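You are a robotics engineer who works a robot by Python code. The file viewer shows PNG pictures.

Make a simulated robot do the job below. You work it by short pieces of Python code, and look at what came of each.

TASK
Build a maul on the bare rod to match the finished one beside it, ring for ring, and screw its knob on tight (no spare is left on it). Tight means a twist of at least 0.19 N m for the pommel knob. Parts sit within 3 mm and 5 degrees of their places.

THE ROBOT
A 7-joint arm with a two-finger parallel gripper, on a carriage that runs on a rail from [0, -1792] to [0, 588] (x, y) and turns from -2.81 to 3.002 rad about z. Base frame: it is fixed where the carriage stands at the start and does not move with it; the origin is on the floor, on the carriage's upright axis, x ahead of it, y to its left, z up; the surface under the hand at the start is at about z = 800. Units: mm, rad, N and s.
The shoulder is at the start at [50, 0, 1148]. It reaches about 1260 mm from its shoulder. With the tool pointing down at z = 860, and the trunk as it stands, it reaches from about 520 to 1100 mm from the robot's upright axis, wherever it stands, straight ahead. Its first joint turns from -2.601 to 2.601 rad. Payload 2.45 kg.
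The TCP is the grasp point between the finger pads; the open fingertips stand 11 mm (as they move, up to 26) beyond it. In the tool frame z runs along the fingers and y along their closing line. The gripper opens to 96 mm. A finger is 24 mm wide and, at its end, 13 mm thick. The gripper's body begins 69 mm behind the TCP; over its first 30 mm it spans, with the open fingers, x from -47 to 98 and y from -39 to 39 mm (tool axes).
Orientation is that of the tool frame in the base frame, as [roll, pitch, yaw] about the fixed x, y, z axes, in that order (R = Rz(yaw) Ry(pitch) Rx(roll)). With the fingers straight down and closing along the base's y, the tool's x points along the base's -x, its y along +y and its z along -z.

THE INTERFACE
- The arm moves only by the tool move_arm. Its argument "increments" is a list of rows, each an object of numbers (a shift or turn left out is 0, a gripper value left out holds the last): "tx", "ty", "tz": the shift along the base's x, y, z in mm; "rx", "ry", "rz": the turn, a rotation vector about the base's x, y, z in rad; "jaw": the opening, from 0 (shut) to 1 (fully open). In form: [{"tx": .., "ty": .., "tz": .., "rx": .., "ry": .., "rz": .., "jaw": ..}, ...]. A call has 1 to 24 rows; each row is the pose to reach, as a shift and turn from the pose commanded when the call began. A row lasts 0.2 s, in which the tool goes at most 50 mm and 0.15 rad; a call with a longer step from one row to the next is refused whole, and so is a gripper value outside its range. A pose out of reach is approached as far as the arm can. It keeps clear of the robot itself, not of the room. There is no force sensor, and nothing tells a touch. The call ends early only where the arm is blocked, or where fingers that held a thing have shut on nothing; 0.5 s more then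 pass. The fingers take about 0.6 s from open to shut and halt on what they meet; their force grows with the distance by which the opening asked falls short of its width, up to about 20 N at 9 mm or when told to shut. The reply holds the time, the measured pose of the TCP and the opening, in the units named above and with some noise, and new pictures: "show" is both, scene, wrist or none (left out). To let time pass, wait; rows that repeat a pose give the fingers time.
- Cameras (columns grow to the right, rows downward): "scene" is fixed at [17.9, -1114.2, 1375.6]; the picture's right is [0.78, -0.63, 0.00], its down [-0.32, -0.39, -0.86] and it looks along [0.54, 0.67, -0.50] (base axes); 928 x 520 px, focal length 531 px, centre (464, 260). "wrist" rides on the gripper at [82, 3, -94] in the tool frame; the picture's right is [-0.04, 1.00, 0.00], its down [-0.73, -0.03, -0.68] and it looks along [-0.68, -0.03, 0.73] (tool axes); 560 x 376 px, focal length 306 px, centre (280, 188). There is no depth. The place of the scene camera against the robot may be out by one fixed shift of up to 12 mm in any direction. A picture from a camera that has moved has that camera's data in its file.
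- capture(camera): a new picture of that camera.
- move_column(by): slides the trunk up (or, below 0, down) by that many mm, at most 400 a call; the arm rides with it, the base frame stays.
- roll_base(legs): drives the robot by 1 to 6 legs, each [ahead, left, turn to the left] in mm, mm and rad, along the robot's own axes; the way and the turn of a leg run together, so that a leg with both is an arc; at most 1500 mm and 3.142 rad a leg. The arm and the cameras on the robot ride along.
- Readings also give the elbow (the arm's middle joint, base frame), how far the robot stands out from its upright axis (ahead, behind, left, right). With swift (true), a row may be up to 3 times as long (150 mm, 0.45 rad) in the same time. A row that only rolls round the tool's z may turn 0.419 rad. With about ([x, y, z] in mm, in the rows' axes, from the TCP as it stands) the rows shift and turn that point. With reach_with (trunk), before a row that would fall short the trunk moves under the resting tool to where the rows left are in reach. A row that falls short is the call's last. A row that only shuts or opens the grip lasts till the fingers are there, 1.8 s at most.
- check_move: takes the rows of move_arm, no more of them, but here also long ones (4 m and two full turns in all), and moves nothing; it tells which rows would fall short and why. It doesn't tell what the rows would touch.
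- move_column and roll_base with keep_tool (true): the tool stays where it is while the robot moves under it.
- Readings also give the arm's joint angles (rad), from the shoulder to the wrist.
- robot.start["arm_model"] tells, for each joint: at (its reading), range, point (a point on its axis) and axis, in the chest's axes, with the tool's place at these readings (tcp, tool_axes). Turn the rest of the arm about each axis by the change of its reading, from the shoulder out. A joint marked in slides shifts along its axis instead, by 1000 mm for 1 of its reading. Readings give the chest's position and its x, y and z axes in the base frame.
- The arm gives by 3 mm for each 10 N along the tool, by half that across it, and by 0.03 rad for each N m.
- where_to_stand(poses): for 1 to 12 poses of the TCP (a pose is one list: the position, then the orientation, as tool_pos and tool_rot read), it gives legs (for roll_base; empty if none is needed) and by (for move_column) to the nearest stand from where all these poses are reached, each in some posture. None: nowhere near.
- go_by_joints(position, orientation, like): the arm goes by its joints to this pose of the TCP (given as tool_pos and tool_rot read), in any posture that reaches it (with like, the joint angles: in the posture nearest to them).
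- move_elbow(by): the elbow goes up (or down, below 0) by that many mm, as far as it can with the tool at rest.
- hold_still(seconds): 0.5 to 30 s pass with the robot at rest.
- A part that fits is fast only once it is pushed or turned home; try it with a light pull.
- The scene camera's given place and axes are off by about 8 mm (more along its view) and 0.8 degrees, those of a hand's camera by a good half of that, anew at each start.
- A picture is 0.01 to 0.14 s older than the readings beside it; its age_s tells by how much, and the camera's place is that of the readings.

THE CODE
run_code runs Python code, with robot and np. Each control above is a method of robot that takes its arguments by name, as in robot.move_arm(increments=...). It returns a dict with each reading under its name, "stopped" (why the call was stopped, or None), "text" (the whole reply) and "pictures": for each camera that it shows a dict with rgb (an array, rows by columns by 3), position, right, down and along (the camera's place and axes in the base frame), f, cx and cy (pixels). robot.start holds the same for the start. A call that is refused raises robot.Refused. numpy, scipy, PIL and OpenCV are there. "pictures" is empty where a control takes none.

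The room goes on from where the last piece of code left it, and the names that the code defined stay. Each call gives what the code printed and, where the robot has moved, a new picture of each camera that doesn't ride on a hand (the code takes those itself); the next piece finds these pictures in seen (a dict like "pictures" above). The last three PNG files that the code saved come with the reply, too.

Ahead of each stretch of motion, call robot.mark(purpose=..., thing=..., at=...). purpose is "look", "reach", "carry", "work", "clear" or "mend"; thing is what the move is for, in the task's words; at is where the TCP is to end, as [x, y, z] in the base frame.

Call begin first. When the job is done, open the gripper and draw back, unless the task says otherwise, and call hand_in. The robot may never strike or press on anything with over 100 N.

Request:
begin()

```text
The code runs in /workdir/runs/start0.
t: 0.0
tool_pos: [724.5, -10.3, 1180.1]
tool_rot: [3.141, 0.0, -3.14]
grip_width: 95.8
joint angles: [0.014, 1.925, 0.129, 0.129, 0.0, -1.925, -0.014]
elbow: [634.1, -6.7, 1362.8]
trunk travel left (down, up): [-653.0, 57.0]
robot x, y, heading: [-0.2, 0.3, 0.001]
stands out: [771.0, 267.0, 798.0, 2002.0]
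chest position: [0.0, 0.1, 1148.8]
chest axes: [[1.0, 0.0, 0.0], [0.0, 1.0, 0.0], [0.0, 0.0, 1.0]]
at 0 s; pictures: scene
```

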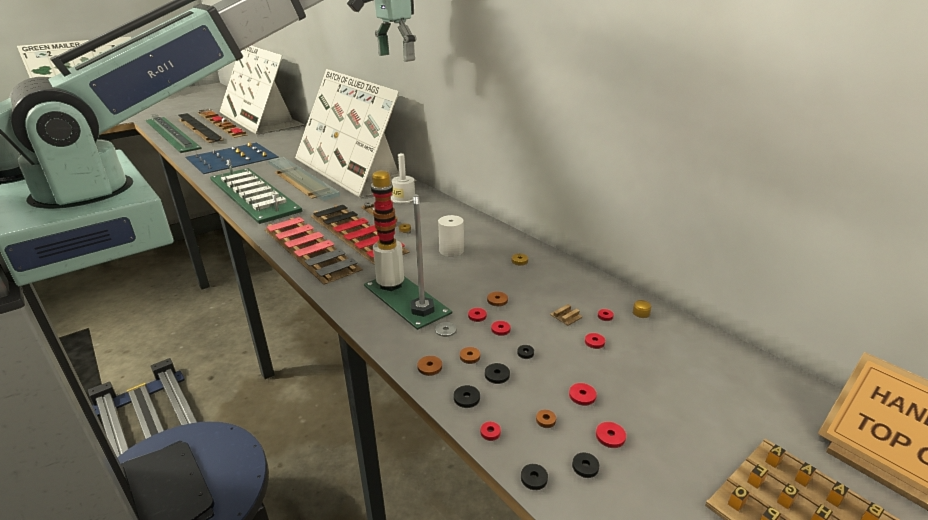

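```python
from PIL import Image
import cv2, json
print({k:v for k,v in robot.start.items() if k!='pictures'})
s=robot.capture(camera='scene')['pictures']['scene']
w=robot.capture(camera='wrist')['pictures']['wrist']
print({k:v for k,v in s.items() if k!='rgb'})
print({k:v for k,v in w.items() if k!='rgb'})
def crop(p,box,k,name):
    im=Image.fromarray(p['rgb'] if isinstance(p,dict) else p).crop(box)
    im.resize((int(im.width*k),int(im.height*k)),Image.BICUBIC).save(name)
crop(s,(340,150,480,340),6,'a.png')
crop(s,(400,200,680,510),4,'b.png')
crop(w,(0,0,560,376),2,'c.png')
```

```text
{'stopped': None, 'text': 't: 0.0\ntool_pos: [724.5, -10.3, 1180.1]\ntool_rot: [3.141, 0.0, -3.14]\ngrip_width: 95.8\njoint angles: [0.014, 1.925, 0.129, 0.129, 0.0, -1.925, -0.014]\nelbow: [634.1, -6.7, 1362.8]\ntrunk travel left (down, up): [-653.0, 57.0]\nrobot x, y, heading: [-0.2, 0.3, 0.001]\nstands out: [771.0, 267.0, 798.0, 2002.0]\nchest position: [0.0, 0.1, 1148.8]\nchest axes: [[1.0, 0.0, 0.0], [0.0, 1.0, 0.0], [0.0, 0.0, 1.0]]', 't': 0.0, 'tool_pos': [724.5, -10.3, 1180.1], 'tool_rot': [3.141, 0.0, -3.14], 'grip_width': 95.8, 'joint angles': [0.014, 1.925, 0.129, 0.129, 0.0, -1.925, -0.014], 'elbow': [634.1, -6.7, 1362.8], 'trunk travel left (down, up)': [-653.0, 57.0], 'robot x, y, heading': [-0.2, 0.3, 0.001], 'stands out': [771.0, 267.0, 798.0, 2002.0], 'chest position': [0.0, 0.1, 1148.8], 'chest axes': [[1.0, 0.0, 0.0], [0.0, 1.0, 0.0], [0.0, 0.0, 1.0]], 'arm_model': {'at': [0.01431, 1.92562, 0.12933, 0.12933, -0.00017, -1.92562, -0.01449], 'range': [[-2.56563, 2.56563], [0.66323, 2.40855], [0.0, 0.29671], [0.0, 0.29671], [-2.86234, 2.86234], [-2.00713, 2.00713], [-3.00197, 3.00197]], 'point': [[50.0, 0.0, -130.0], [50.0, 0.0, 0.0], [490.0, -6.3, 163.1], [630.0, -8.3, 214.9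], [630.0, -8.3, 214.9], [723.8, -9.7, 249.7], [723.8, -9.7, 184.7]], 'axis': [[0.0, 0.0, -1.0], [-0.0144, -0.9999, 0.0], [0.9376, -0.0135, 0.3474], [0.9376, -0.0135, 0.3474], [0.9376, -0.0135, 0.3474], [-0.0144, -0.9999, 0.0001], [0.0, -0.0001, -1.0]], 'slides': [False, False, True, True, False, False, False], 'tcp': [723.8, -9.7, 33.1], 'tool_axes': [[-1.0, 0.0, 0.0], [0.0, 1.0, -0.0001], [0.0, -0.0001, -1.0]]}}
{'position': array([   17.9, -1114.2,  1375.6]), 'right': array([ 0.7779, -0.6284,  0.    ]), 'down': array([-0.3168, -0.3921, -0.8636]), 'along': array([ 0.5427,  0.6718, -0.5041]), 'f': 530.6, 'cx': 464.0, 'cy': 260.0, 'age_s': 0.033}
{'position': array([ 642. ,   -6.4, 1275.2]), 'right': array([ 3.860e-02,  9.993e-01, -3.000e-04]), 'down': array([ 0.7328, -0.0281,  0.6799]), 'along': array([ 0.6793, -0.0264, -0.7334]), 'f': 305.5, 'cx': 280.0, 'cy': 188.0, 'age_s': 0.021}
at 0 s; pictures: a.png, b.png, c.png
```

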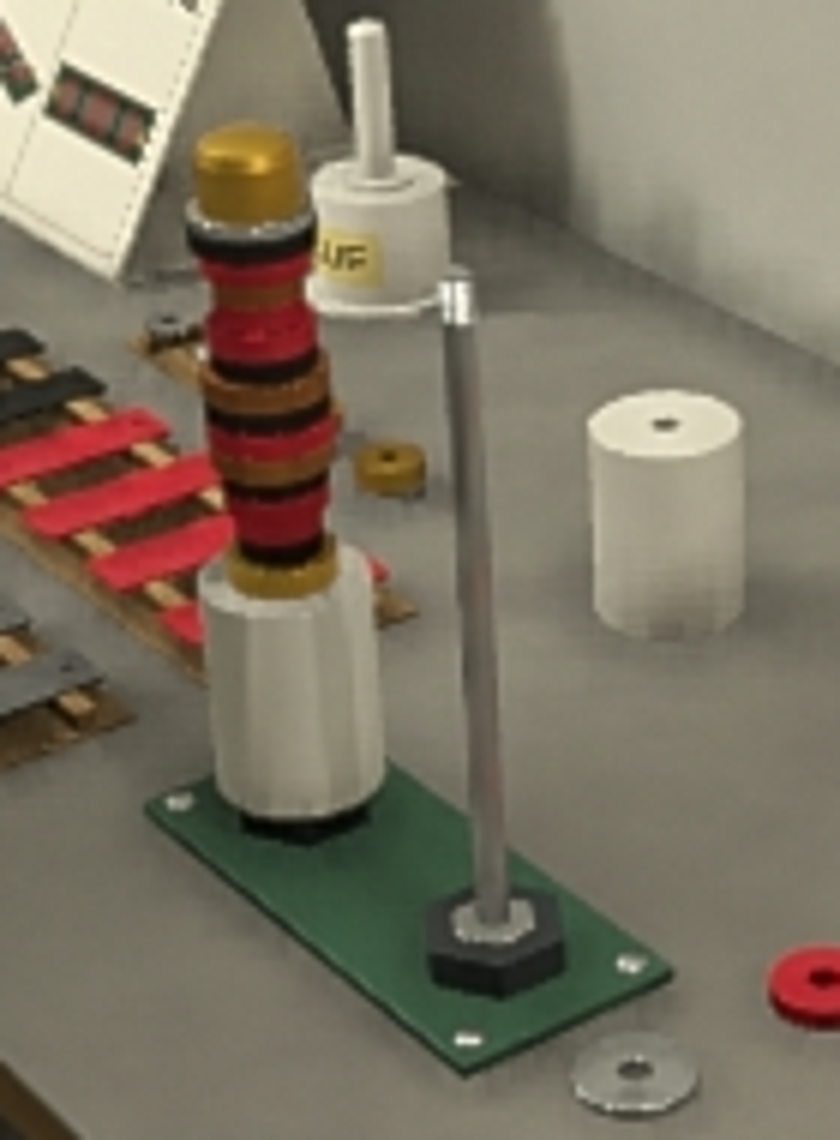

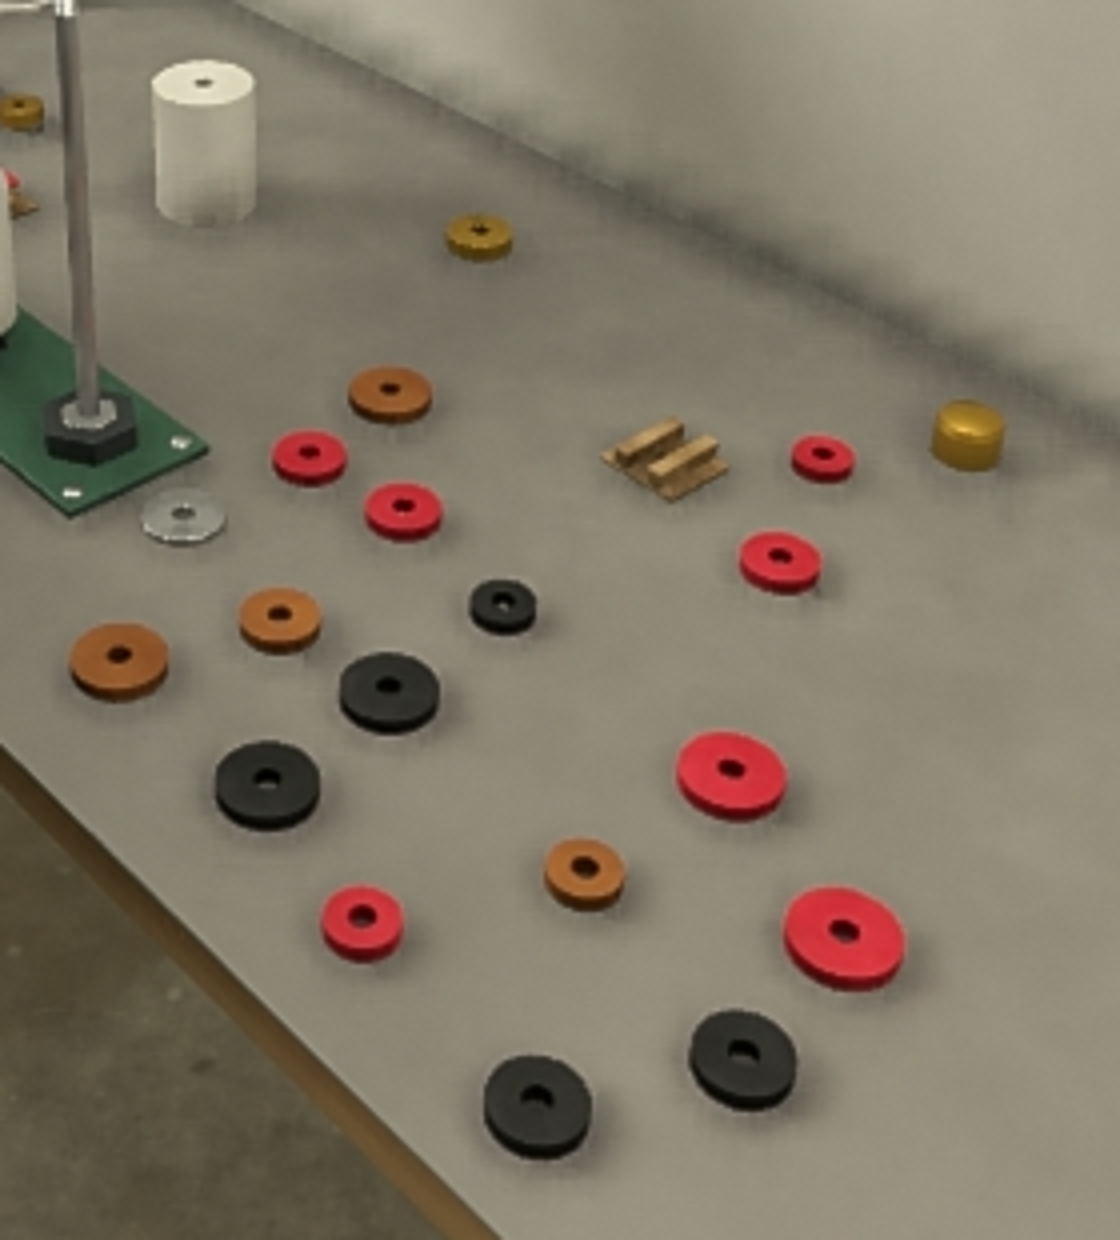

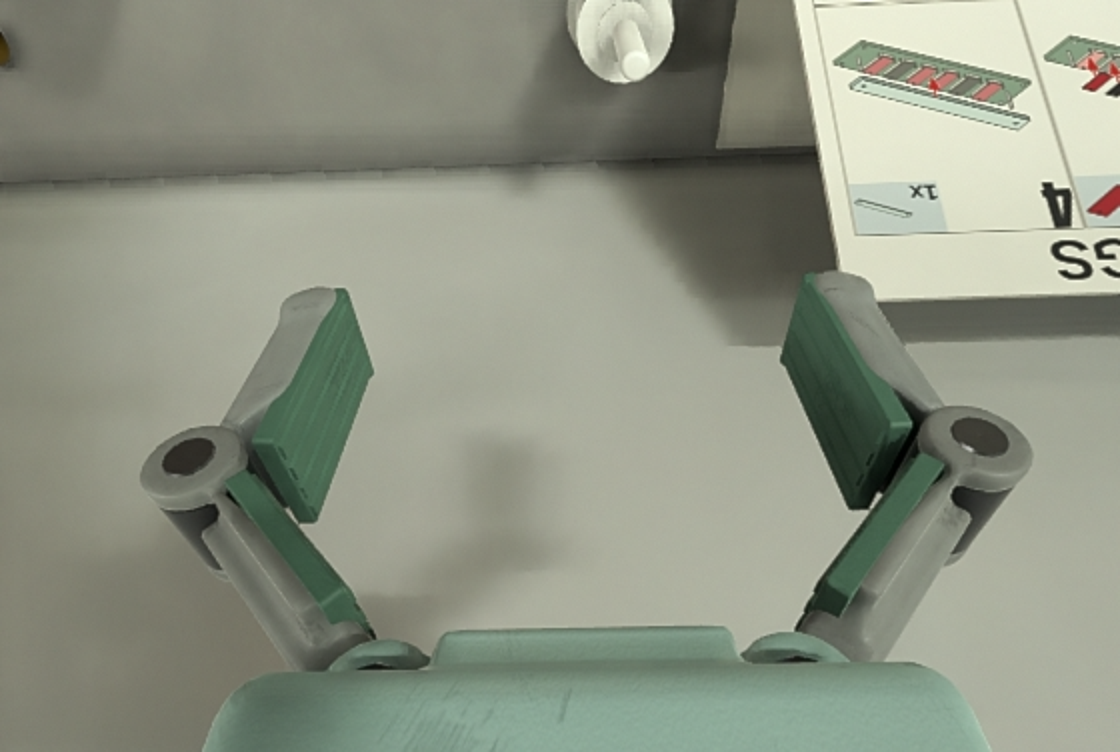

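```python
def avg(cam,n=12):
    ps=[robot.capture(camera=cam)['pictures'][cam] for i in range(n)]
    p=dict(ps[-1]); p['rgbf']=np.mean([q['rgb'].astype(float) for q in ps],0); p['rgb']=p['rgbf'].round().astype(np.uint8)
    for k in ['position','right','down','along']:
        p[k]=np.mean([q[k] for q in ps],0)
    return p
S0=avg('scene',24)
def ray(p,u,v):
    d=p['along']+p['right']*(u-p['cx'])/p['f']+p['down']*(v-p['cy'])/p['f']
    return d
def onz(p,u,v,z):
    d=ray(p,u,v); t=(z-p['position'][2])/d[2]
    return p['position']+t*d
def proj(p,X):
    d=np.asarray(X,float)-p['position']; z=d@p['along']
    return np.stack([p['cx']+p['f']*(d@p['right'])/z,p['cy']+p['f']*(d@p['down'])/z],-1)
pts={'brassA':(22,107,46),'head':(205,205,100),'brassB':(480,231,66),'tan1':(390,389,84),'red1':(310,453,74),'red2':(404,506,77),'washer':(183,514,84),'red3':(823,454,62),'knob':(968,450,71),'red4':(780,556,82),'blk1':(503,600,67),'tan2':(280,613,82),'tan3':(119,655,99),'blk2':(389,686,100),'blk3':(267,778,105),'red5':(731,768,110),'tan4':(585,867,80),'red6':(362,916,83),'red7':(844,930,120),'blk4':(743,1051,107),'blk5':(537,1097,107)}
for k,(a,b,wd) in pts.items():
    u,v=400+a/4,200+b/4
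    X=onz(S0,u,v,808 if k not in('head','knob') else 800)
    dep=(X-S0['position'])@S0['along']
    print(k,X.round(1),round(wd/4*dep/S0['f'],1))
print(onz(S0,340+495/6,150+920/6,825), onz(S0,340+300/6,150+780/6,825))
crop(S0,(360,160,410,260),12,'a.png')
crop(S0,(400,200,680,510),4,'b.png')
print(robot.capture(camera='scene')['text'])
```

```text
brassA [ 619.3 -148.4  808. ] 27.3
head [ 639.8 -299.5  800. ] 55.4
brassB [ 728.1 -425.6  808. ] 35.3
tan1 [ 590.4 -506.5  808. ] 39.8
red1 [ 527.8 -521.9  808. ] 33.5
red2 [ 534.4 -577.6  808. ] 33.6
washer [ 455.9 -521.5  808. ] 36.5
red3 [ 707.8 -668.3  808. ] 28.0
knob [ 771.9 -702.   800. ] 32.7
red4 [ 634.8 -703.1  808. ] 34.7
blk1 [ 523.5 -649.9  808. ] 27.5
tan2 [ 447.  -598.6  808. ] 33.4
tan3 [ 381. -578.  808.] 39.3
blk2 [ 452.5 -658.8  808. ] 39.0
blk3 [ 384.1 -667.4  808. ] 38.8
red5 [ 521.6 -771.9  808. ] 40.9
tan4 [ 443.8 -771.4  808. ] 28.2
red6 [ 368.  -738.7  808. ] 28.5
red7 [ 491.7 -846.5  808. ] 40.9
blk4 [ 426.3 -857.1  808. ] 34.3
blk5 [ 362.5 -827.8  808. ] 33.6
[ 454.81754495 -454.08147776  825.        ] [ 451.14440756 -350.18530428  825.        ]
taken
at 0 s; pictures: a.png, b.png
```

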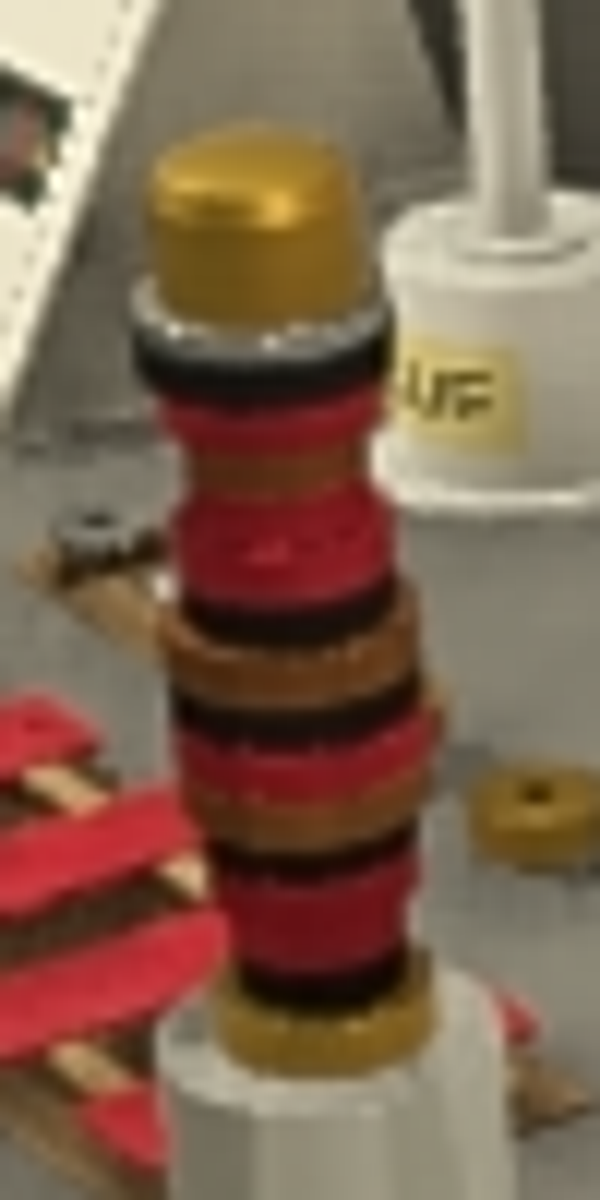

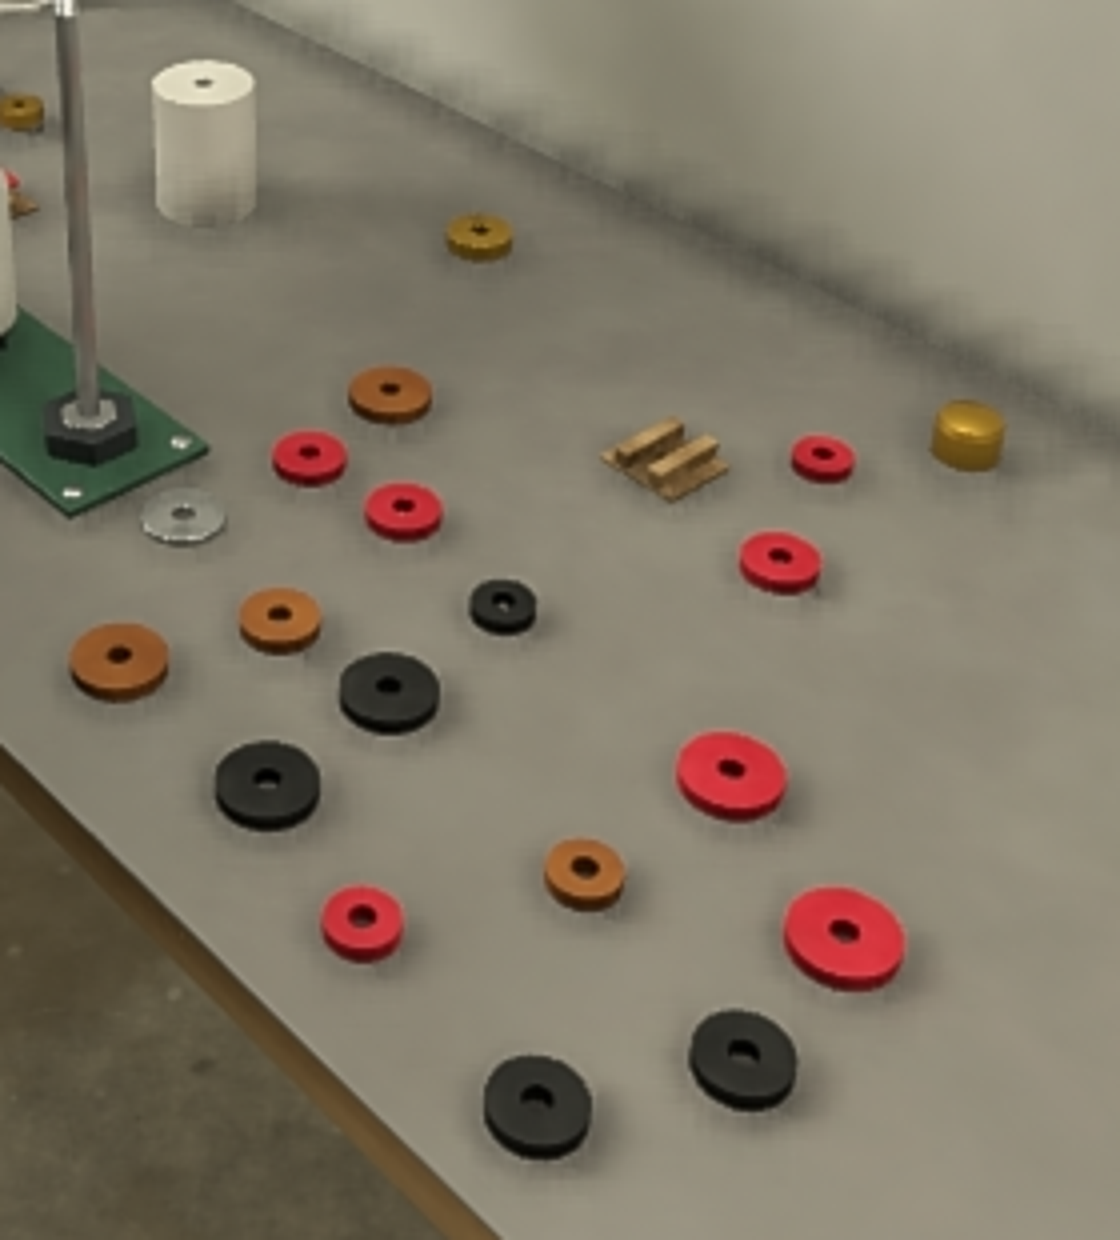

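```python
for i in range(5):
    r=robot.capture(camera='wrist'); w=r['pictures']['wrist']
    print(w['position'],w['right'],w['along'],[k for k in r.keys()])
def height_at(p,u,v,xy):
    d=ray(p,u,v); o=p['position']; t=((np.array(xy)-o[:2])@d[:2])/(d[:2]@d[:2]); return o+t*d
print('rod tip',height_at(S0,340+456/6,150+275/6,(455,-454)))
print('model top',height_at(S0,360+250/12,160+170/12,(451,-350)))
print('head top',height_at(S0,340+665/6,150+424/6,(640,-300)))
for uv in [(340,330),(530,515),(440,190),(830,385)]: print(onz(S0,*uv,800))
W0=avg('wrist',12)
crop(W0,(40,120,540,376),2.5,'a.png')
crop(S0,(0,0,460,300),3,'b.png')
print(robot.where_to_stand(poses=[[362,-828,827,3.1416,0,-2.09],[455,-454,1100,3.1416,0,-2.09],[772,-702,830,3.1416,0,-2.09],[381,-578,827,3.1416,0,-2.09]]))
```

```text
[ 642.    -6.4 1275.2] [ 3.860e-02  9.993e-01 -3.000e-04] [ 0.6793 -0.0264 -0.7334] ['stopped', 'text', 'taken', 'pictures']
[ 642.    -6.4 1275.2] [ 3.860e-02  9.993e-01 -3.000e-04] [ 0.6793 -0.0264 -0.7334] ['stopped', 'text', 'taken', 'pictures']
[ 642.    -6.4 1275.2] [ 3.860e-02  9.993e-01 -3.000e-04] [ 0.6793 -0.0264 -0.7334] ['stopped', 'text', 'taken', 'pictures']
[ 642.    -6.4 1275.2] [ 3.860e-02  9.993e-01 -3.000e-04] [ 0.6793 -0.0264 -0.7334] ['stopped', 'text', 'taken', 'pictures']
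[ 642.    -6.4 1275.2] [ 3.860e-02  9.993e-01 -3.000e-04] [ 0.6793 -0.0264 -0.7334] ['stopped', 'text', 'taken', 'pictures']
rod tip [ 453.11733031 -452.76123004 1034.96801069]
model top [ 450.66464476 -349.81013629 1041.50592079]
head top [ 639.61269515 -299.70436632  875.30069274]
[ 315.10347028 -399.92655975  800.        ]
[ 323.01106282 -860.44966919  800.        ]
[828.27247813  -4.87568763 800.        ]
[ 835.1966008  -995.45386166  800.        ]
{'stopped': None, 'text': 'legs: [[0.0, -224.9, 0.0]]\nby: 0.0', 'legs': [[0.0, -224.9, 0.0]], 'by': 0.0, 'pictures': {}}
at 0 s; pictures: scene, a.png, b.png
```

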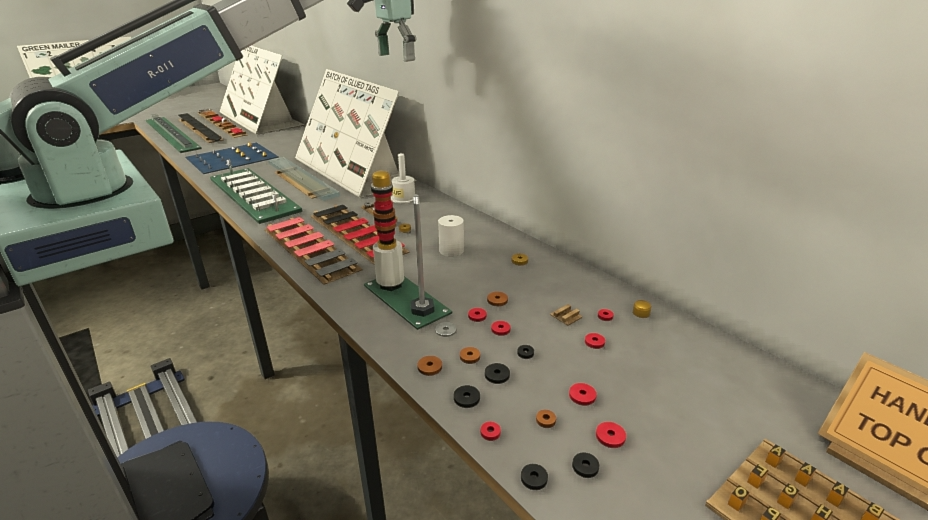

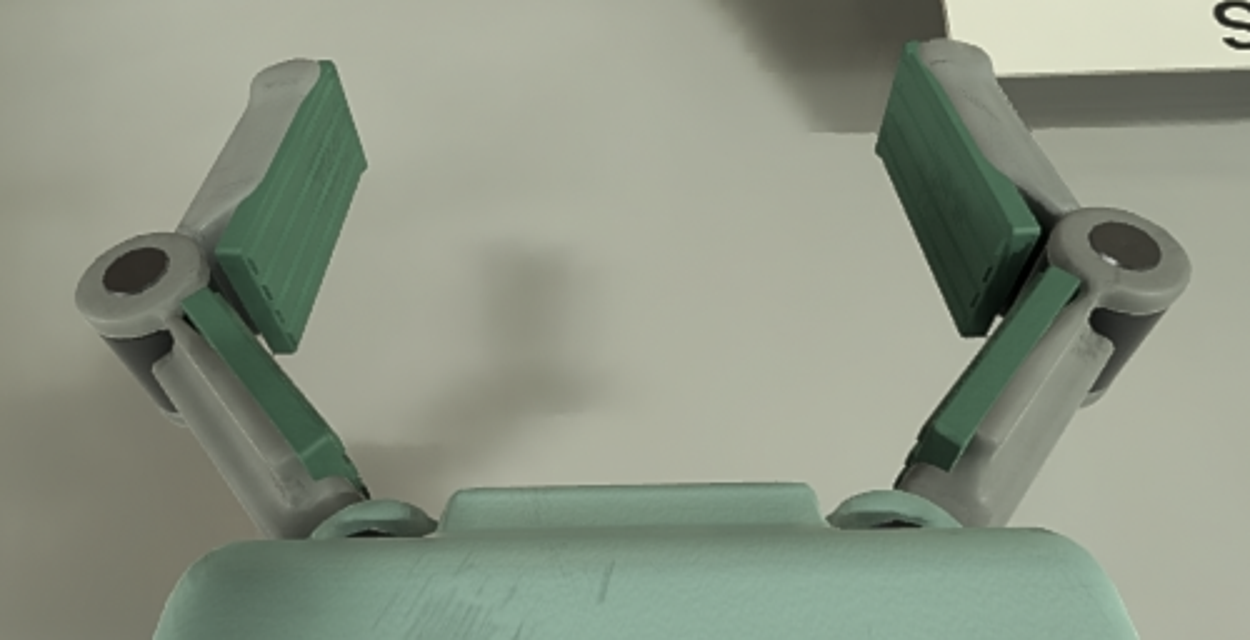

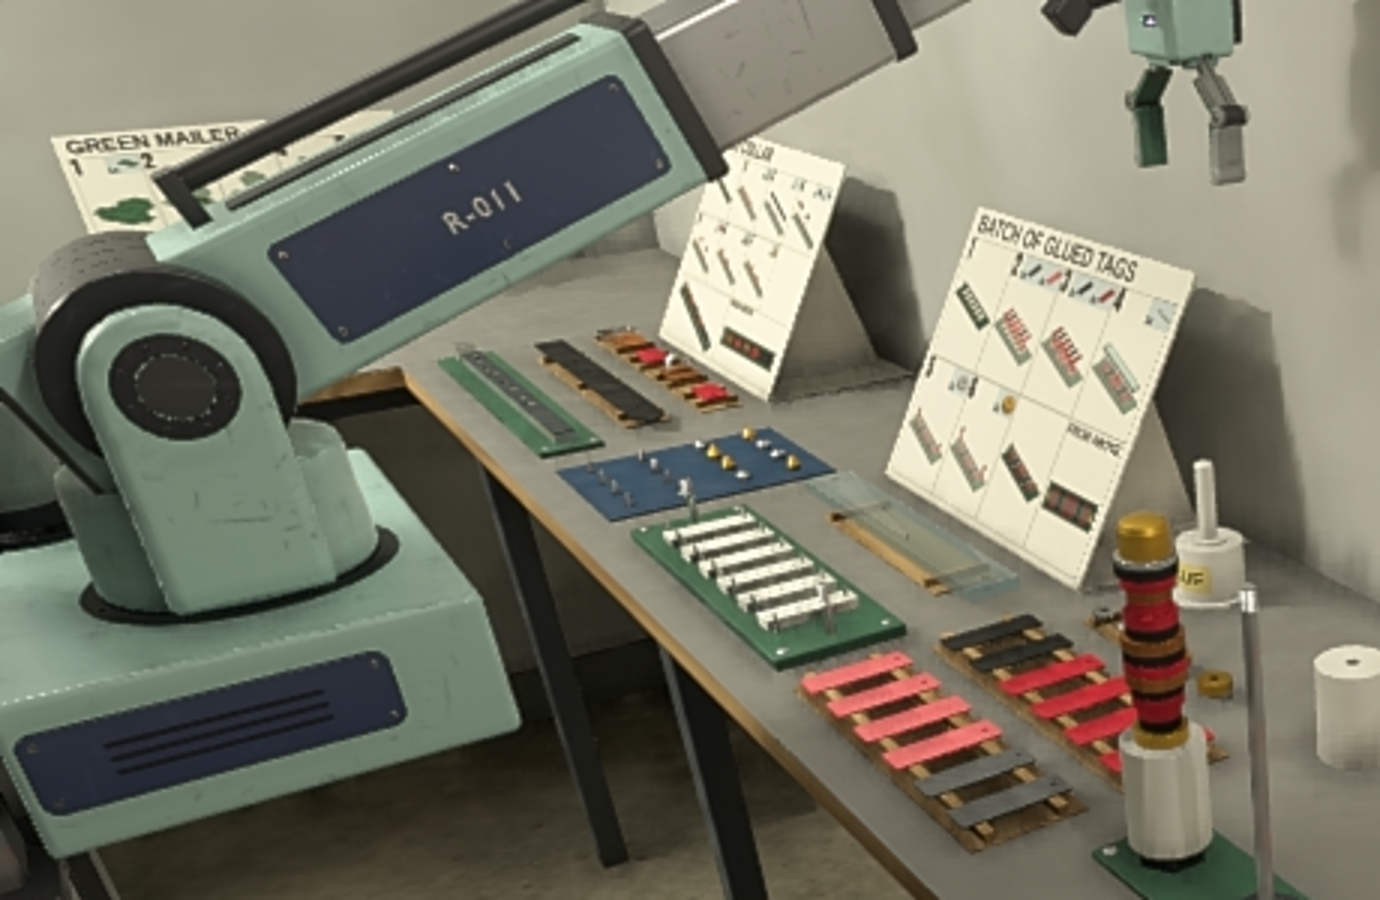

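```python
from scipy.spatial.transform import Rotation as Rot, Slerp
from scipy.optimize import least_squares
np.set_printoptions(precision=3,suppress=True,linewidth=160)
def Rpsi(deg):
    a=np.radians(deg); c,s=np.cos(a),np.sin(a)
    return np.array([[-c,-s,0],[-s,c,0],[0,0,-1.]])
CMD={'p':np.array([724.0,-10.0,1180.5]),'R':Rpsi(0)}
LAST=dict(robot.start); LOG=[]
def Rmeas(r): return Rot.from_euler('xyz',r['tool_rot']).as_matrix()
def rounded(P,rad):
    out=[P[0]]
    for i in range(1,len(P)-1):
        a,b,c=P[i-1],P[i],P[i+1]; la,lc=np.linalg.norm(b-a),np.linalg.norm(c-b)
        r=rad[i-1] if hasattr(rad,'__len__') else rad
        ra=min(r,la*(1 if i==1 else .5)); rc=min(r,lc*(1 if i==len(P)-2 else .5))
        A=b+(a-b)/la*ra; C=b+(c-b)/lc*rc
        for t in np.linspace(0,1,16): out.append((1-t)**2*A+2*t*(1-t)*b+t*t*C)
    out.append(P[-1]); return np.array(out)
def plan(wps,R=None,v=45,acc=16,rad=40,rot_span=(0,1)):
    P=rounded([CMD['p']]+[np.array(w,float) for w in wps],rad)
    s=np.r_[0,np.cumsum(np.linalg.norm(np.diff(P,axis=0),axis=1)+1e-9)]; L=s[-1]
    R=CMD['R'] if R is None else R
    rv=Rot.from_matrix(R@CMD['R'].T).as_rotvec()
    for n in range(1,200):
        k=np.arange(n); st=np.minimum(np.minimum((k+.7)*acc,(n-k-.3)*acc),v)
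        if st.sum()<L: continue
        f=np.cumsum(st)/st.sum(); g=np.clip((f-rot_span[0])/(rot_span[1]-rot_span[0]),0,1)
        if np.max(np.diff(np.r_[0,g]))*np.linalg.norm(rv)<0.145: break
    pts=np.stack([np.interp(f*L,s,P[:,i]) for i in range(3)],1)
    return [(p,Rot.from_rotvec(rv*gi).as_matrix()@CMD['R']) for p,gi in zip(pts,g)]
def torows(poses,jaws=None):
    rows=[]
    for i,(p,R) in enumerate(poses):
        d=p-CMD['p']; rv=Rot.from_matrix(R@CMD['R'].T).as_rotvec()
        row=dict(tx=d[0],ty=d[1],tz=d[2],rx=rv[0],ry=rv[1],rz=rv[2]); row={k:float(x) for k,x in row.items()}
        if jaws and i in jaws: row['jaw']=float(np.clip(jaws[i]/96,0,1))
        rows.append(row)
    return rows
def report(r):
    e=Rot.from_matrix(Rmeas(r)@CMD['R'].T).as_rotvec()
    print('t',r['t'],'cmd',CMD['p'].round(1),'err',(np.array(r['tool_pos'])-CMD['p']).round(1),'rot err',e.round(4),'grip',r['grip_width'],'chest',r['chest position'],'stopped',r['stopped'])
def run(poses,jaws=None):
    global LAST
    jaws=jaws or {}
    for i0 in range(0,len(poses),24):
        ch=poses[i0:i0+24]
        r=robot.move_arm(increments=torows(ch,{k-i0:x for k,x in jaws.items()}))
        CMD['p'],CMD['R']=ch[-1][0].copy(),ch[-1][1].copy(); LAST=r; LOG.append((dict(CMD),r)); report(r)
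        if r['stopped']: print(r['text']); raise RuntimeError('stopped')
    return r
def go(wps,R=None,jaw=None,**k):
    return run(plan(wps,R,**k),{0:jaw} if jaw is not None else None)
SH={}
def shot(name,n=4):
    w=avg('wrist',n); w['cmd_p']=CMD['p'].copy(); w['cmd_R']=CMD['R'].copy(); w['tp']=np.array(LAST['tool_pos']); w['tR']=Rmeas(LAST); w['r']={k:x for k,x in LAST.items() if k!='pictures'}
    SH[name]=w; return w
def show(w,name='w.png',k=2,box=(0,0,560,376)): crop(w,box,k,name)
w0=shot('start')
robot.mark(purpose='reach',thing='maul head',at=[640,-300,877])
r=go([(645,-296,1130),(640,-300,1030)],Rpsi(60),rad=80)
print(r['text'])
w=shot('head1'); show(w)
for w in SH.values():
    print(w['tR'].T@(w['position']-w['tp']), w['tR'].T@w['right'],w['tR'].T@w['along'])
```

```text
t 2.8 cmd [ 640. -300. 1030.] err [ 0.7 -0.9 -1.1] rot err [ 0.005 -0.002  0.001] grip 95.8 chest [0.0, 0.1, 1148.8] stopped None
t: 2.8
tool_pos: [640.7, -300.9, 1028.9]
tool_rot: [3.141, 0.005, -2.093]
grip_width: 95.8
joint angles: [0.473, 1.719, 0.105, 0.105, 0.005, -1.719, -1.52]
elbow: [550.3, -256.5, 1228.3]
joints allow a turn about the tool's z of: [4.538, -1.396]
trunk travel left (down, up): [-653.0, 57.0]
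robot x, y, heading: [-0.2, 0.3, 0.001]
stands out: [704.0, 267.0, 798.0, 2002.0]
chest position: [0.0, 0.1, 1148.8]
chest axes: [[1.0, 0.0, 0.0], [0.0, 1.0, 0.0], [0.0, 0.0, 1.0]]
[ 82.494   4.088 -95.098] [-0.04   0.999  0.001] [-0.679 -0.028  0.733]
[ 82.155   2.694 -94.81 ] [-0.04   0.999  0.002] [-0.678 -0.029  0.735]
at 3 s; pictures: scene, w.png
```

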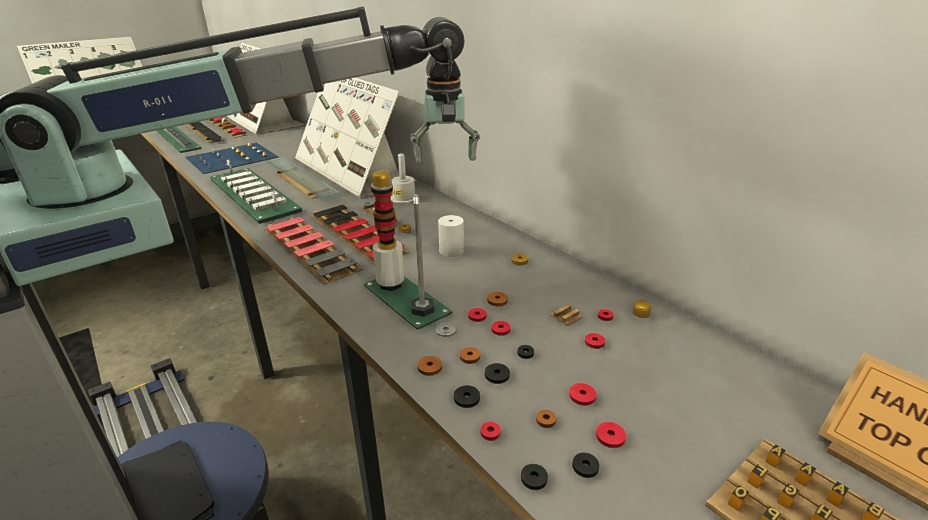

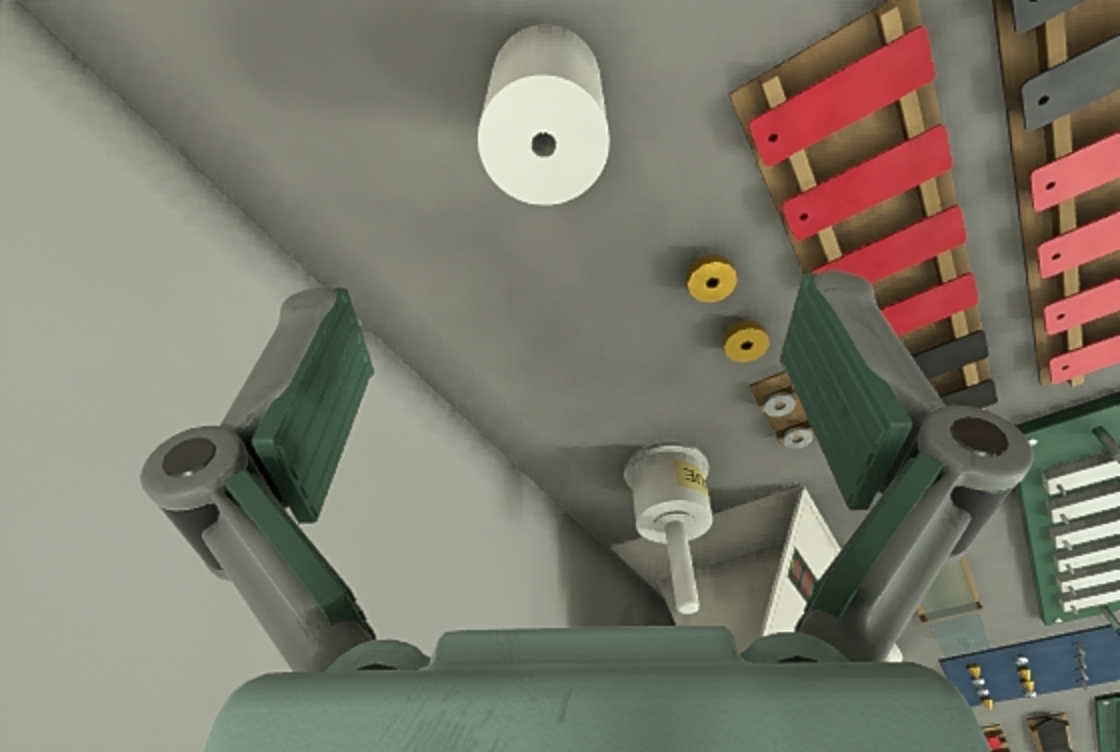

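```python
from scipy.ndimage import map_coordinates, gaussian_filter1d
for w in SH.values():
    print(w['cmd_R'].T@(w['position']-w['cmd_p']), (w['cmd_R'].T@w['right']).round(4)*1000,(w['cmd_R'].T@w['along']).round(4)*1000)
# pixel convention: continuous coords, pixel i spans [i,i+1]
def samp(img,uv):
    return np.stack([map_coordinates(img[...,c],[uv[...,1]-.5,uv[...,0]-.5],order=1,mode='nearest') for c in range(3)],-1)
def rays(p,uv):
    uv=np.asarray(uv,float)
    return p['along']+p['right']*((uv[...,0:1]-p['cx'])/p['f'])+p['down']*((uv[...,1:2]-p['cy'])/p['f'])
def onzs(p,uv,z):
    d=rays(p,uv); return p['position']+d*((z-p['position'][2])/d[...,2:3])
def circ(c,r,a): return np.asarray(c,float)+r*np.stack([np.cos(a),np.sin(a),0*a],-1)
def edges(p,c,r,ang=None,span=3.0,wt=None,sign=0):
    a=np.linspace(0,2*np.pi,72,endpoint=False) if ang is None else np.asarray(ang)
    uv=proj(p,circ(c,r,a)); t=proj(p,circ(c,r,a+.01))-uv; n=np.stack([t[:,1],-t[:,0]],1); n/=np.linalg.norm(n,axis=1)[:,None]
    n*=np.sign(np.sum(n*(uv-proj(p,c)),1))[:,None]
    s=np.arange(-span-1,span+1.01,.1)
    v=samp(p['rgbf'],uv[:,None]+s[None,:,None]*n[:,None])
    g=gaussian_filter1d(v,5,axis=1,order=1)
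    if wt is None: m=np.linalg.norm(g,axis=2)
    else:
        m=g@np.array(wt,float); m=np.abs(m) if sign==0 else m*sign
    m[:,:10]=0;m[:,-10:]=0
    i=m.argmax(1)
    return uv+s[i][:,None]*n, m.max(1)*10
def fitc(P):
    c=P[:,:2].mean(0); x0=np.r_[c,np.linalg.norm(P[:,:2]-c,axis=1).mean()]
    f=lambda x: np.linalg.norm(P[:,:2]-x[:2],axis=1)-x[2]
    o=least_squares(f,x0,loss='soft_l1',f_scale=.2); o=least_squares(f,o.x,loss='cauchy',f_scale=.15)
    return o.x,f(o.x)
def fit_circle(p,c,r,spans=(5,2.5,1.5),**k):
    c=np.array(c,float)
    for sp in spans:
        uv,m=edges(p,c,r,span=sp,**k); x,res=fitc(onzs(p,uv,c[2])); c[:2]=x[:2]; r=x[2]
    ok=np.abs(res)<max(.15,3*np.median(np.abs(res)))
    return dict(c=c,r=r,uv=uv[ok],mad=np.median(np.abs(res)))
def overlay(p,uvs,box,k,name):
    im=np.array(Image.fromarray(p['rgb']).crop(box).resize((int((box[2]-box[0])*k),int((box[3]-box[1])*k)),Image.BICUBIC))
    cols=[(0,255,0),(0,128,255),(255,0,255),(255,255,0),(0,255,255)]
    for j,uv in enumerate(uvs):
        for u,v in np.atleast_2d(uv): cv2.circle(im,(int((u-box[0])*k),int((v-box[1])*k)),1,cols[j%5],-1)
    Image.fromarray(im).save(name)
w=SH['head1']; c=onz(w,271.7,72,875)
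o=fit_circle(w,c,27.5); h=fit_circle(w,c,5,spans=(2.5,1.5))
print(o['c'],o['r'],o['mad'],h['c'],h['r'],h['mad'])
overlay(w,[o['uv'],h['uv']],(220,0,330,115),7,'a.png')
# camera vs fingers
w=SH['start']; Rc=Rpsi(0).T@np.stack([w['right'],w['down'],w['along']],1)
obs=np.array([(172,144.8),(403.2,136.8),(186.8,186),(390.4,180),(137.2,220.8),(445.2,212),(158.4,260.8),(424.4,254.4)])
def f(x):
    hw,zt=x[6],x[7]
    X=np.array([(sx*hw,sy*47.9,z) for z in (11,zt) for sx in (1,-1) for sy in (-1,1)])
    d=(X-x[:3])@(Rot.from_rotvec(x[3:6]).as_matrix()@Rc)
    return np.r_[(np.array([280,188])+305.5*d[:,:2]/d[:,2:]-obs).ravel()/.5,x[3:6]/.007]
o=least_squares(f,[82,3,-94,0,0,0,11,-27]); print(o.x,o.fun)
```

```text
[ 82.    3.6 -94.7] [-38.6 999.3   0.3] [-679.3  -26.4  733.4]
[ 83.061   1.466 -93.3  ] [-38.6 999.3   1.2] [-681.5  -27.3  731.3]
[ 657.365 -288.911  875.   ] 26.896261369614326 0.0858273280674613 [ 657.353 -288.796  875.   ] 5.041217537919838 0.07171096551842293
[ 81.784  -0.392 -95.942  -0.004   0.013  -0.001  11.319 -31.053] [ 0.069  0.187  0.13   0.673 -2.944 -1.253  2.862 -1.817  0.568 -1.144 -1.443 -0.65   1.577  1.983 -0.659  1.734 -0.524  1.833 -0.115]
at 3 s; pictures: a.png
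```

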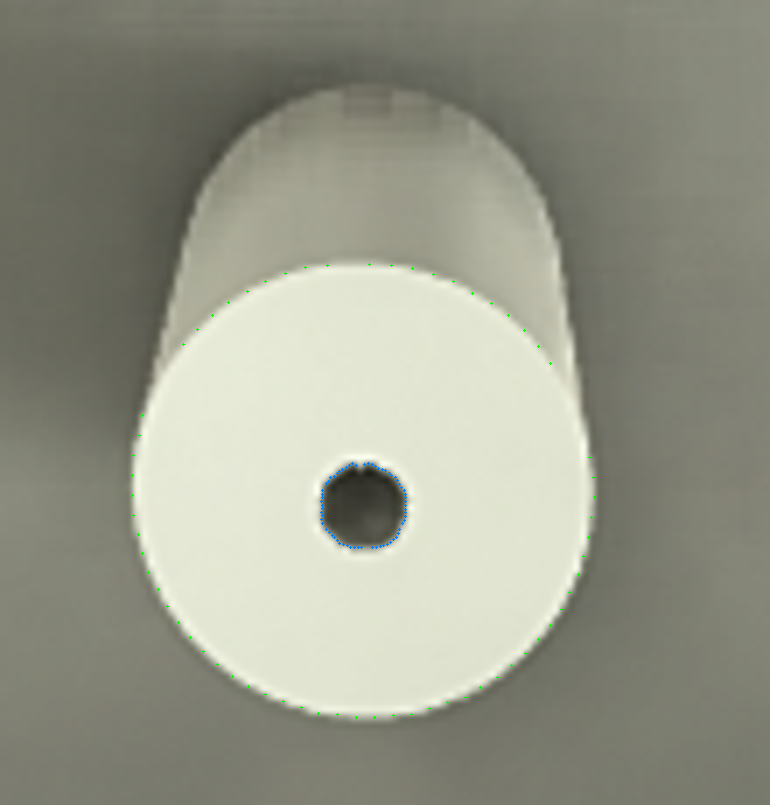

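```python
robot.mark(purpose='reach',thing='maul head',at=[659,-291,877])
r=go([(659,-291,920)],jaw=80)
print(r['text'])
w=shot('head2'); show(w)
print(w['cmd_R'].T@(w['position']-w['cmd_p']), (w['cmd_R'].T@w['right']).round(4)*1000,(w['cmd_R'].T@w['along']).round(4)*1000)
o1=fit_circle(SH['head1'],[657.4,-288.9,875],27)
o2=fit_circle(w,[657.4,-288.9,875],27,spans=(10,5,2.5,1.5))
for z in (868,870,872,874,876,878,880):
    print(z,fitc(onzs(SH['head1'],o1['uv'],z))[0],fitc(onzs(w,o2['uv'],z))[0])
overlay(w,[o2['uv']],(140,50,440,270),4,'a.png')
```

```text
t 4.2 cmd [ 659. -291.  920.] err [-1.5 -0.3 -0.1] rot err [-0.001  0.002  0.001] grip 80.0 chest [0.0, 0.1, 1148.8] stopped None
t: 4.2
tool_pos: [657.5, -291.3, 919.9]
tool_rot: [3.14, -0.002, -2.093]
grip_width: 80.0
joint angles: [0.445, 1.553, 0.106, 0.108, -0.003, -1.555, -1.494]
elbow: [569.7, -248.6, 1136.6]
joints allow a turn about the tool's z of: [4.363, -1.396]
trunk travel left (down, up): [-653.0, 57.0]
robot x, y, heading: [-0.2, 0.3, 0.001]
stands out: [714.0, 267.0, 798.0, 2002.0]
chest position: [0.0, 0.1, 1148.8]
chest axes: [[1.0, 0.0, 0.0], [0.0, 1.0, 0.0], [0.0, 0.0, 1.0]]
[ 82.066   3.542 -93.7  ] [-37.4 999.3  -2.1] [-676.2  -23.8  736.3]
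868 [ 659.065 -286.585   27.647] [ 660.44  -286.815   28.173]
870 [ 658.58  -287.248   27.43 ] [ 659.815 -287.823   27.786]
872 [ 658.096 -287.911   27.214] [ 659.189 -288.832   27.399]
874 [ 657.611 -288.574   26.997] [ 658.563 -289.84    27.012]
876 [ 657.126 -289.236   26.781] [ 657.938 -290.848   26.625]
878 [ 656.642 -289.899   26.564] [ 657.312 -291.856   26.238]
880 [ 656.157 -290.562   26.347] [ 656.686 -292.865   25.851]
at 4 s; pictures: scene, w.png, a.png
```

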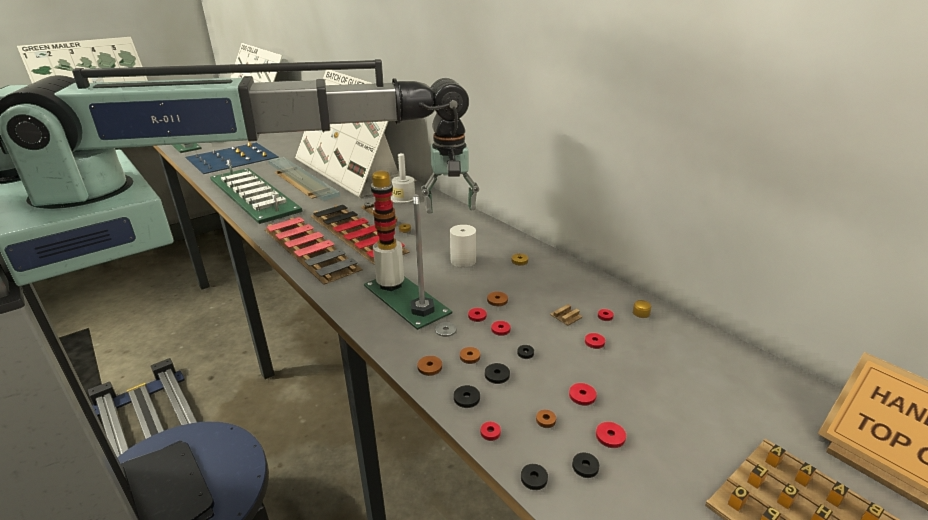

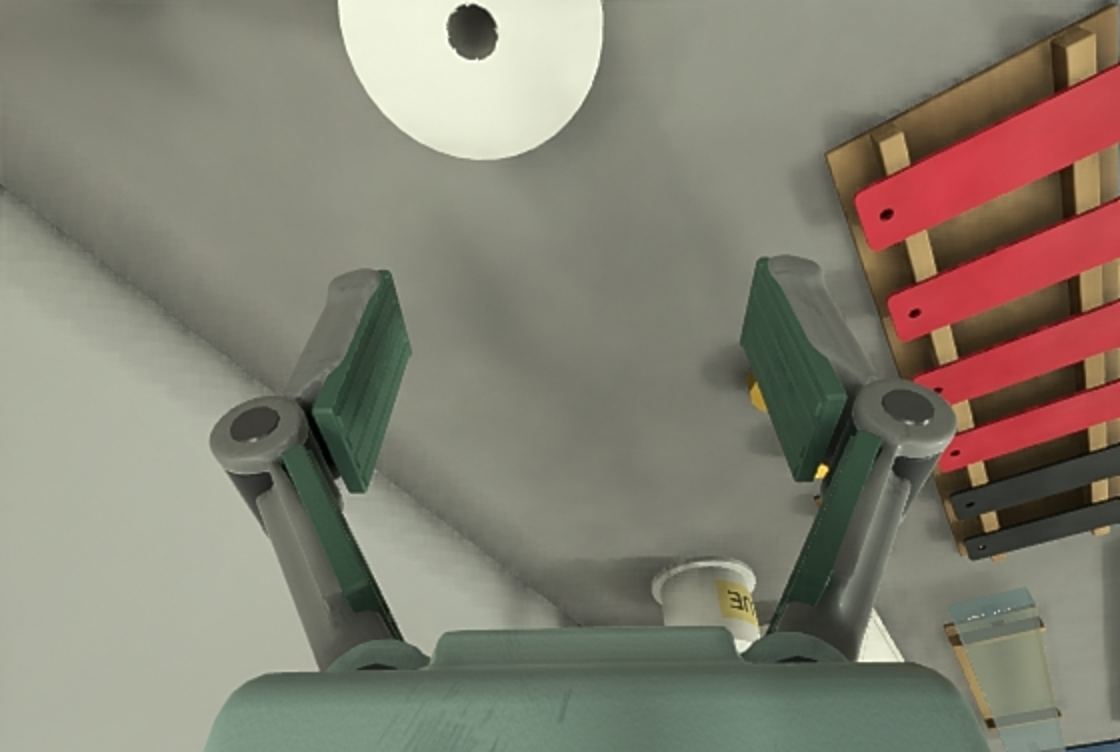

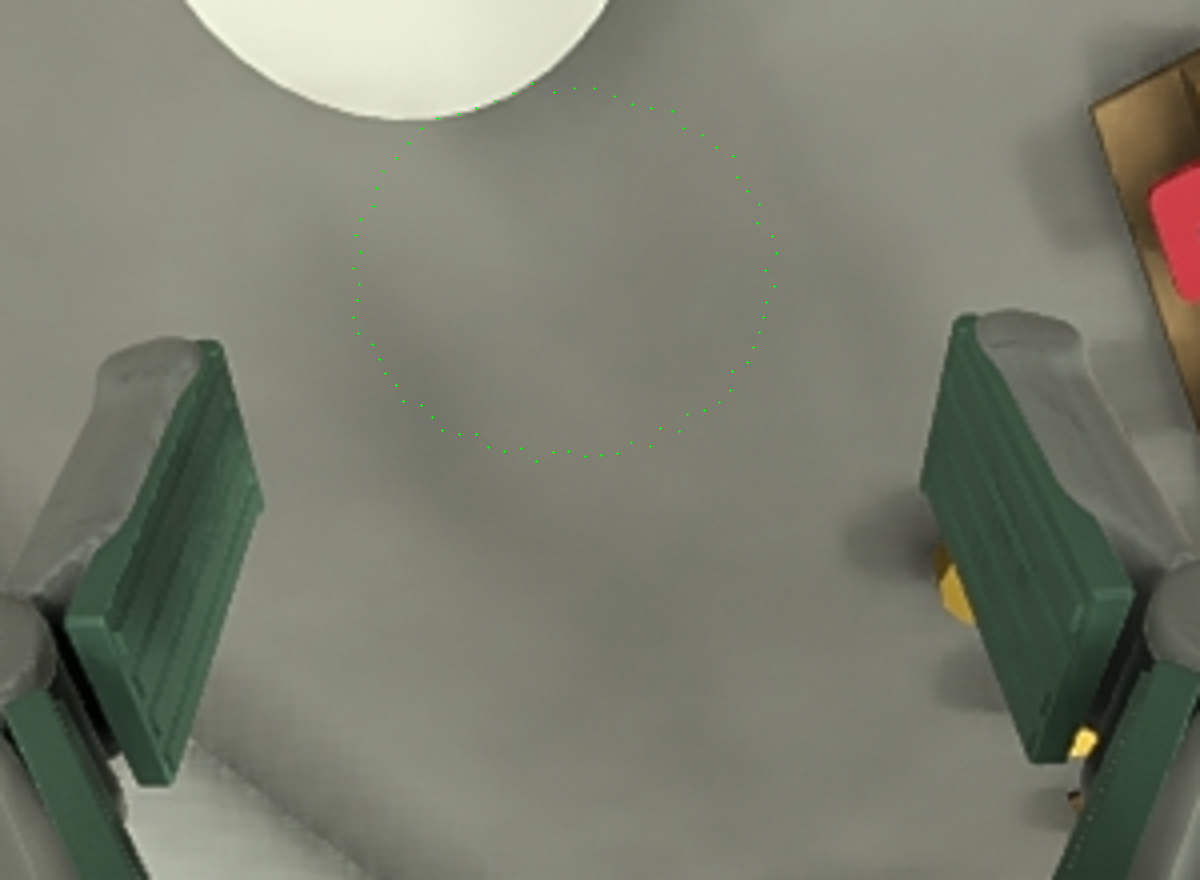

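```python
w=SH['head2']; c=onz(w,236.3,16,875)
ang=np.radians(np.arange(-35,156,4))
o2=fit_circle(w,c,27,ang=ang,spans=(8,4,2,1.5)); h2=fit_circle(w,c,5,spans=(2.5,1.5))
for z in (866,868,870,872,874,876,878,880):
    print(z,fitc(onzs(SH['head1'],o1['uv'],z))[0],fitc(onzs(w,o2['uv'],z))[0],fitc(onzs(w,h2['uv'],z))[0])
overlay(w,[o2['uv'],h2['uv']],(160,0,320,100),6,'a.png')
S1=avg('scene',8)
crop(S1,(400,130,560,290),6,'b.png')
d=np.abs(S1['rgbf']-S0['rgbf']).max(2); Image.fromarray(np.clip(d*4,0,255).astype(np.uint8)).save('c.png')
print(onz(S1,463,230.2,875),onz(S0,450.8,220.7,875))
```

```text
866 [ 659.55  -285.922   27.864] [ 649.135 -340.813   28.279] [ 649.225 -340.751    5.502]
868 [ 659.065 -286.585   27.647] [ 648.672 -341.077   27.896] [ 648.76  -341.016    5.428]
870 [ 658.58  -287.248   27.43 ] [ 648.208 -341.341   27.513] [ 648.296 -341.281    5.353]
872 [ 658.096 -287.911   27.214] [ 647.745 -341.605   27.13 ] [ 647.831 -341.546    5.279]
874 [ 657.611 -288.574   26.997] [ 647.281 -341.869   26.747] [ 647.366 -341.81     5.204]
876 [ 657.126 -289.236   26.781] [ 646.817 -342.133   26.364] [ 646.901 -342.075    5.13 ]
878 [ 656.642 -289.899   26.564] [ 646.354 -342.396   25.981] [ 646.436 -342.34     5.055]
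880 [ 656.157 -290.562   26.347] [ 645.89  -342.66    25.598] [ 645.971 -342.604    4.98 ]
[ 632.145 -350.544  875.   ] [ 639.831 -299.298  875.   ]
at 4 s; pictures: a.png, b.png, c.png
```

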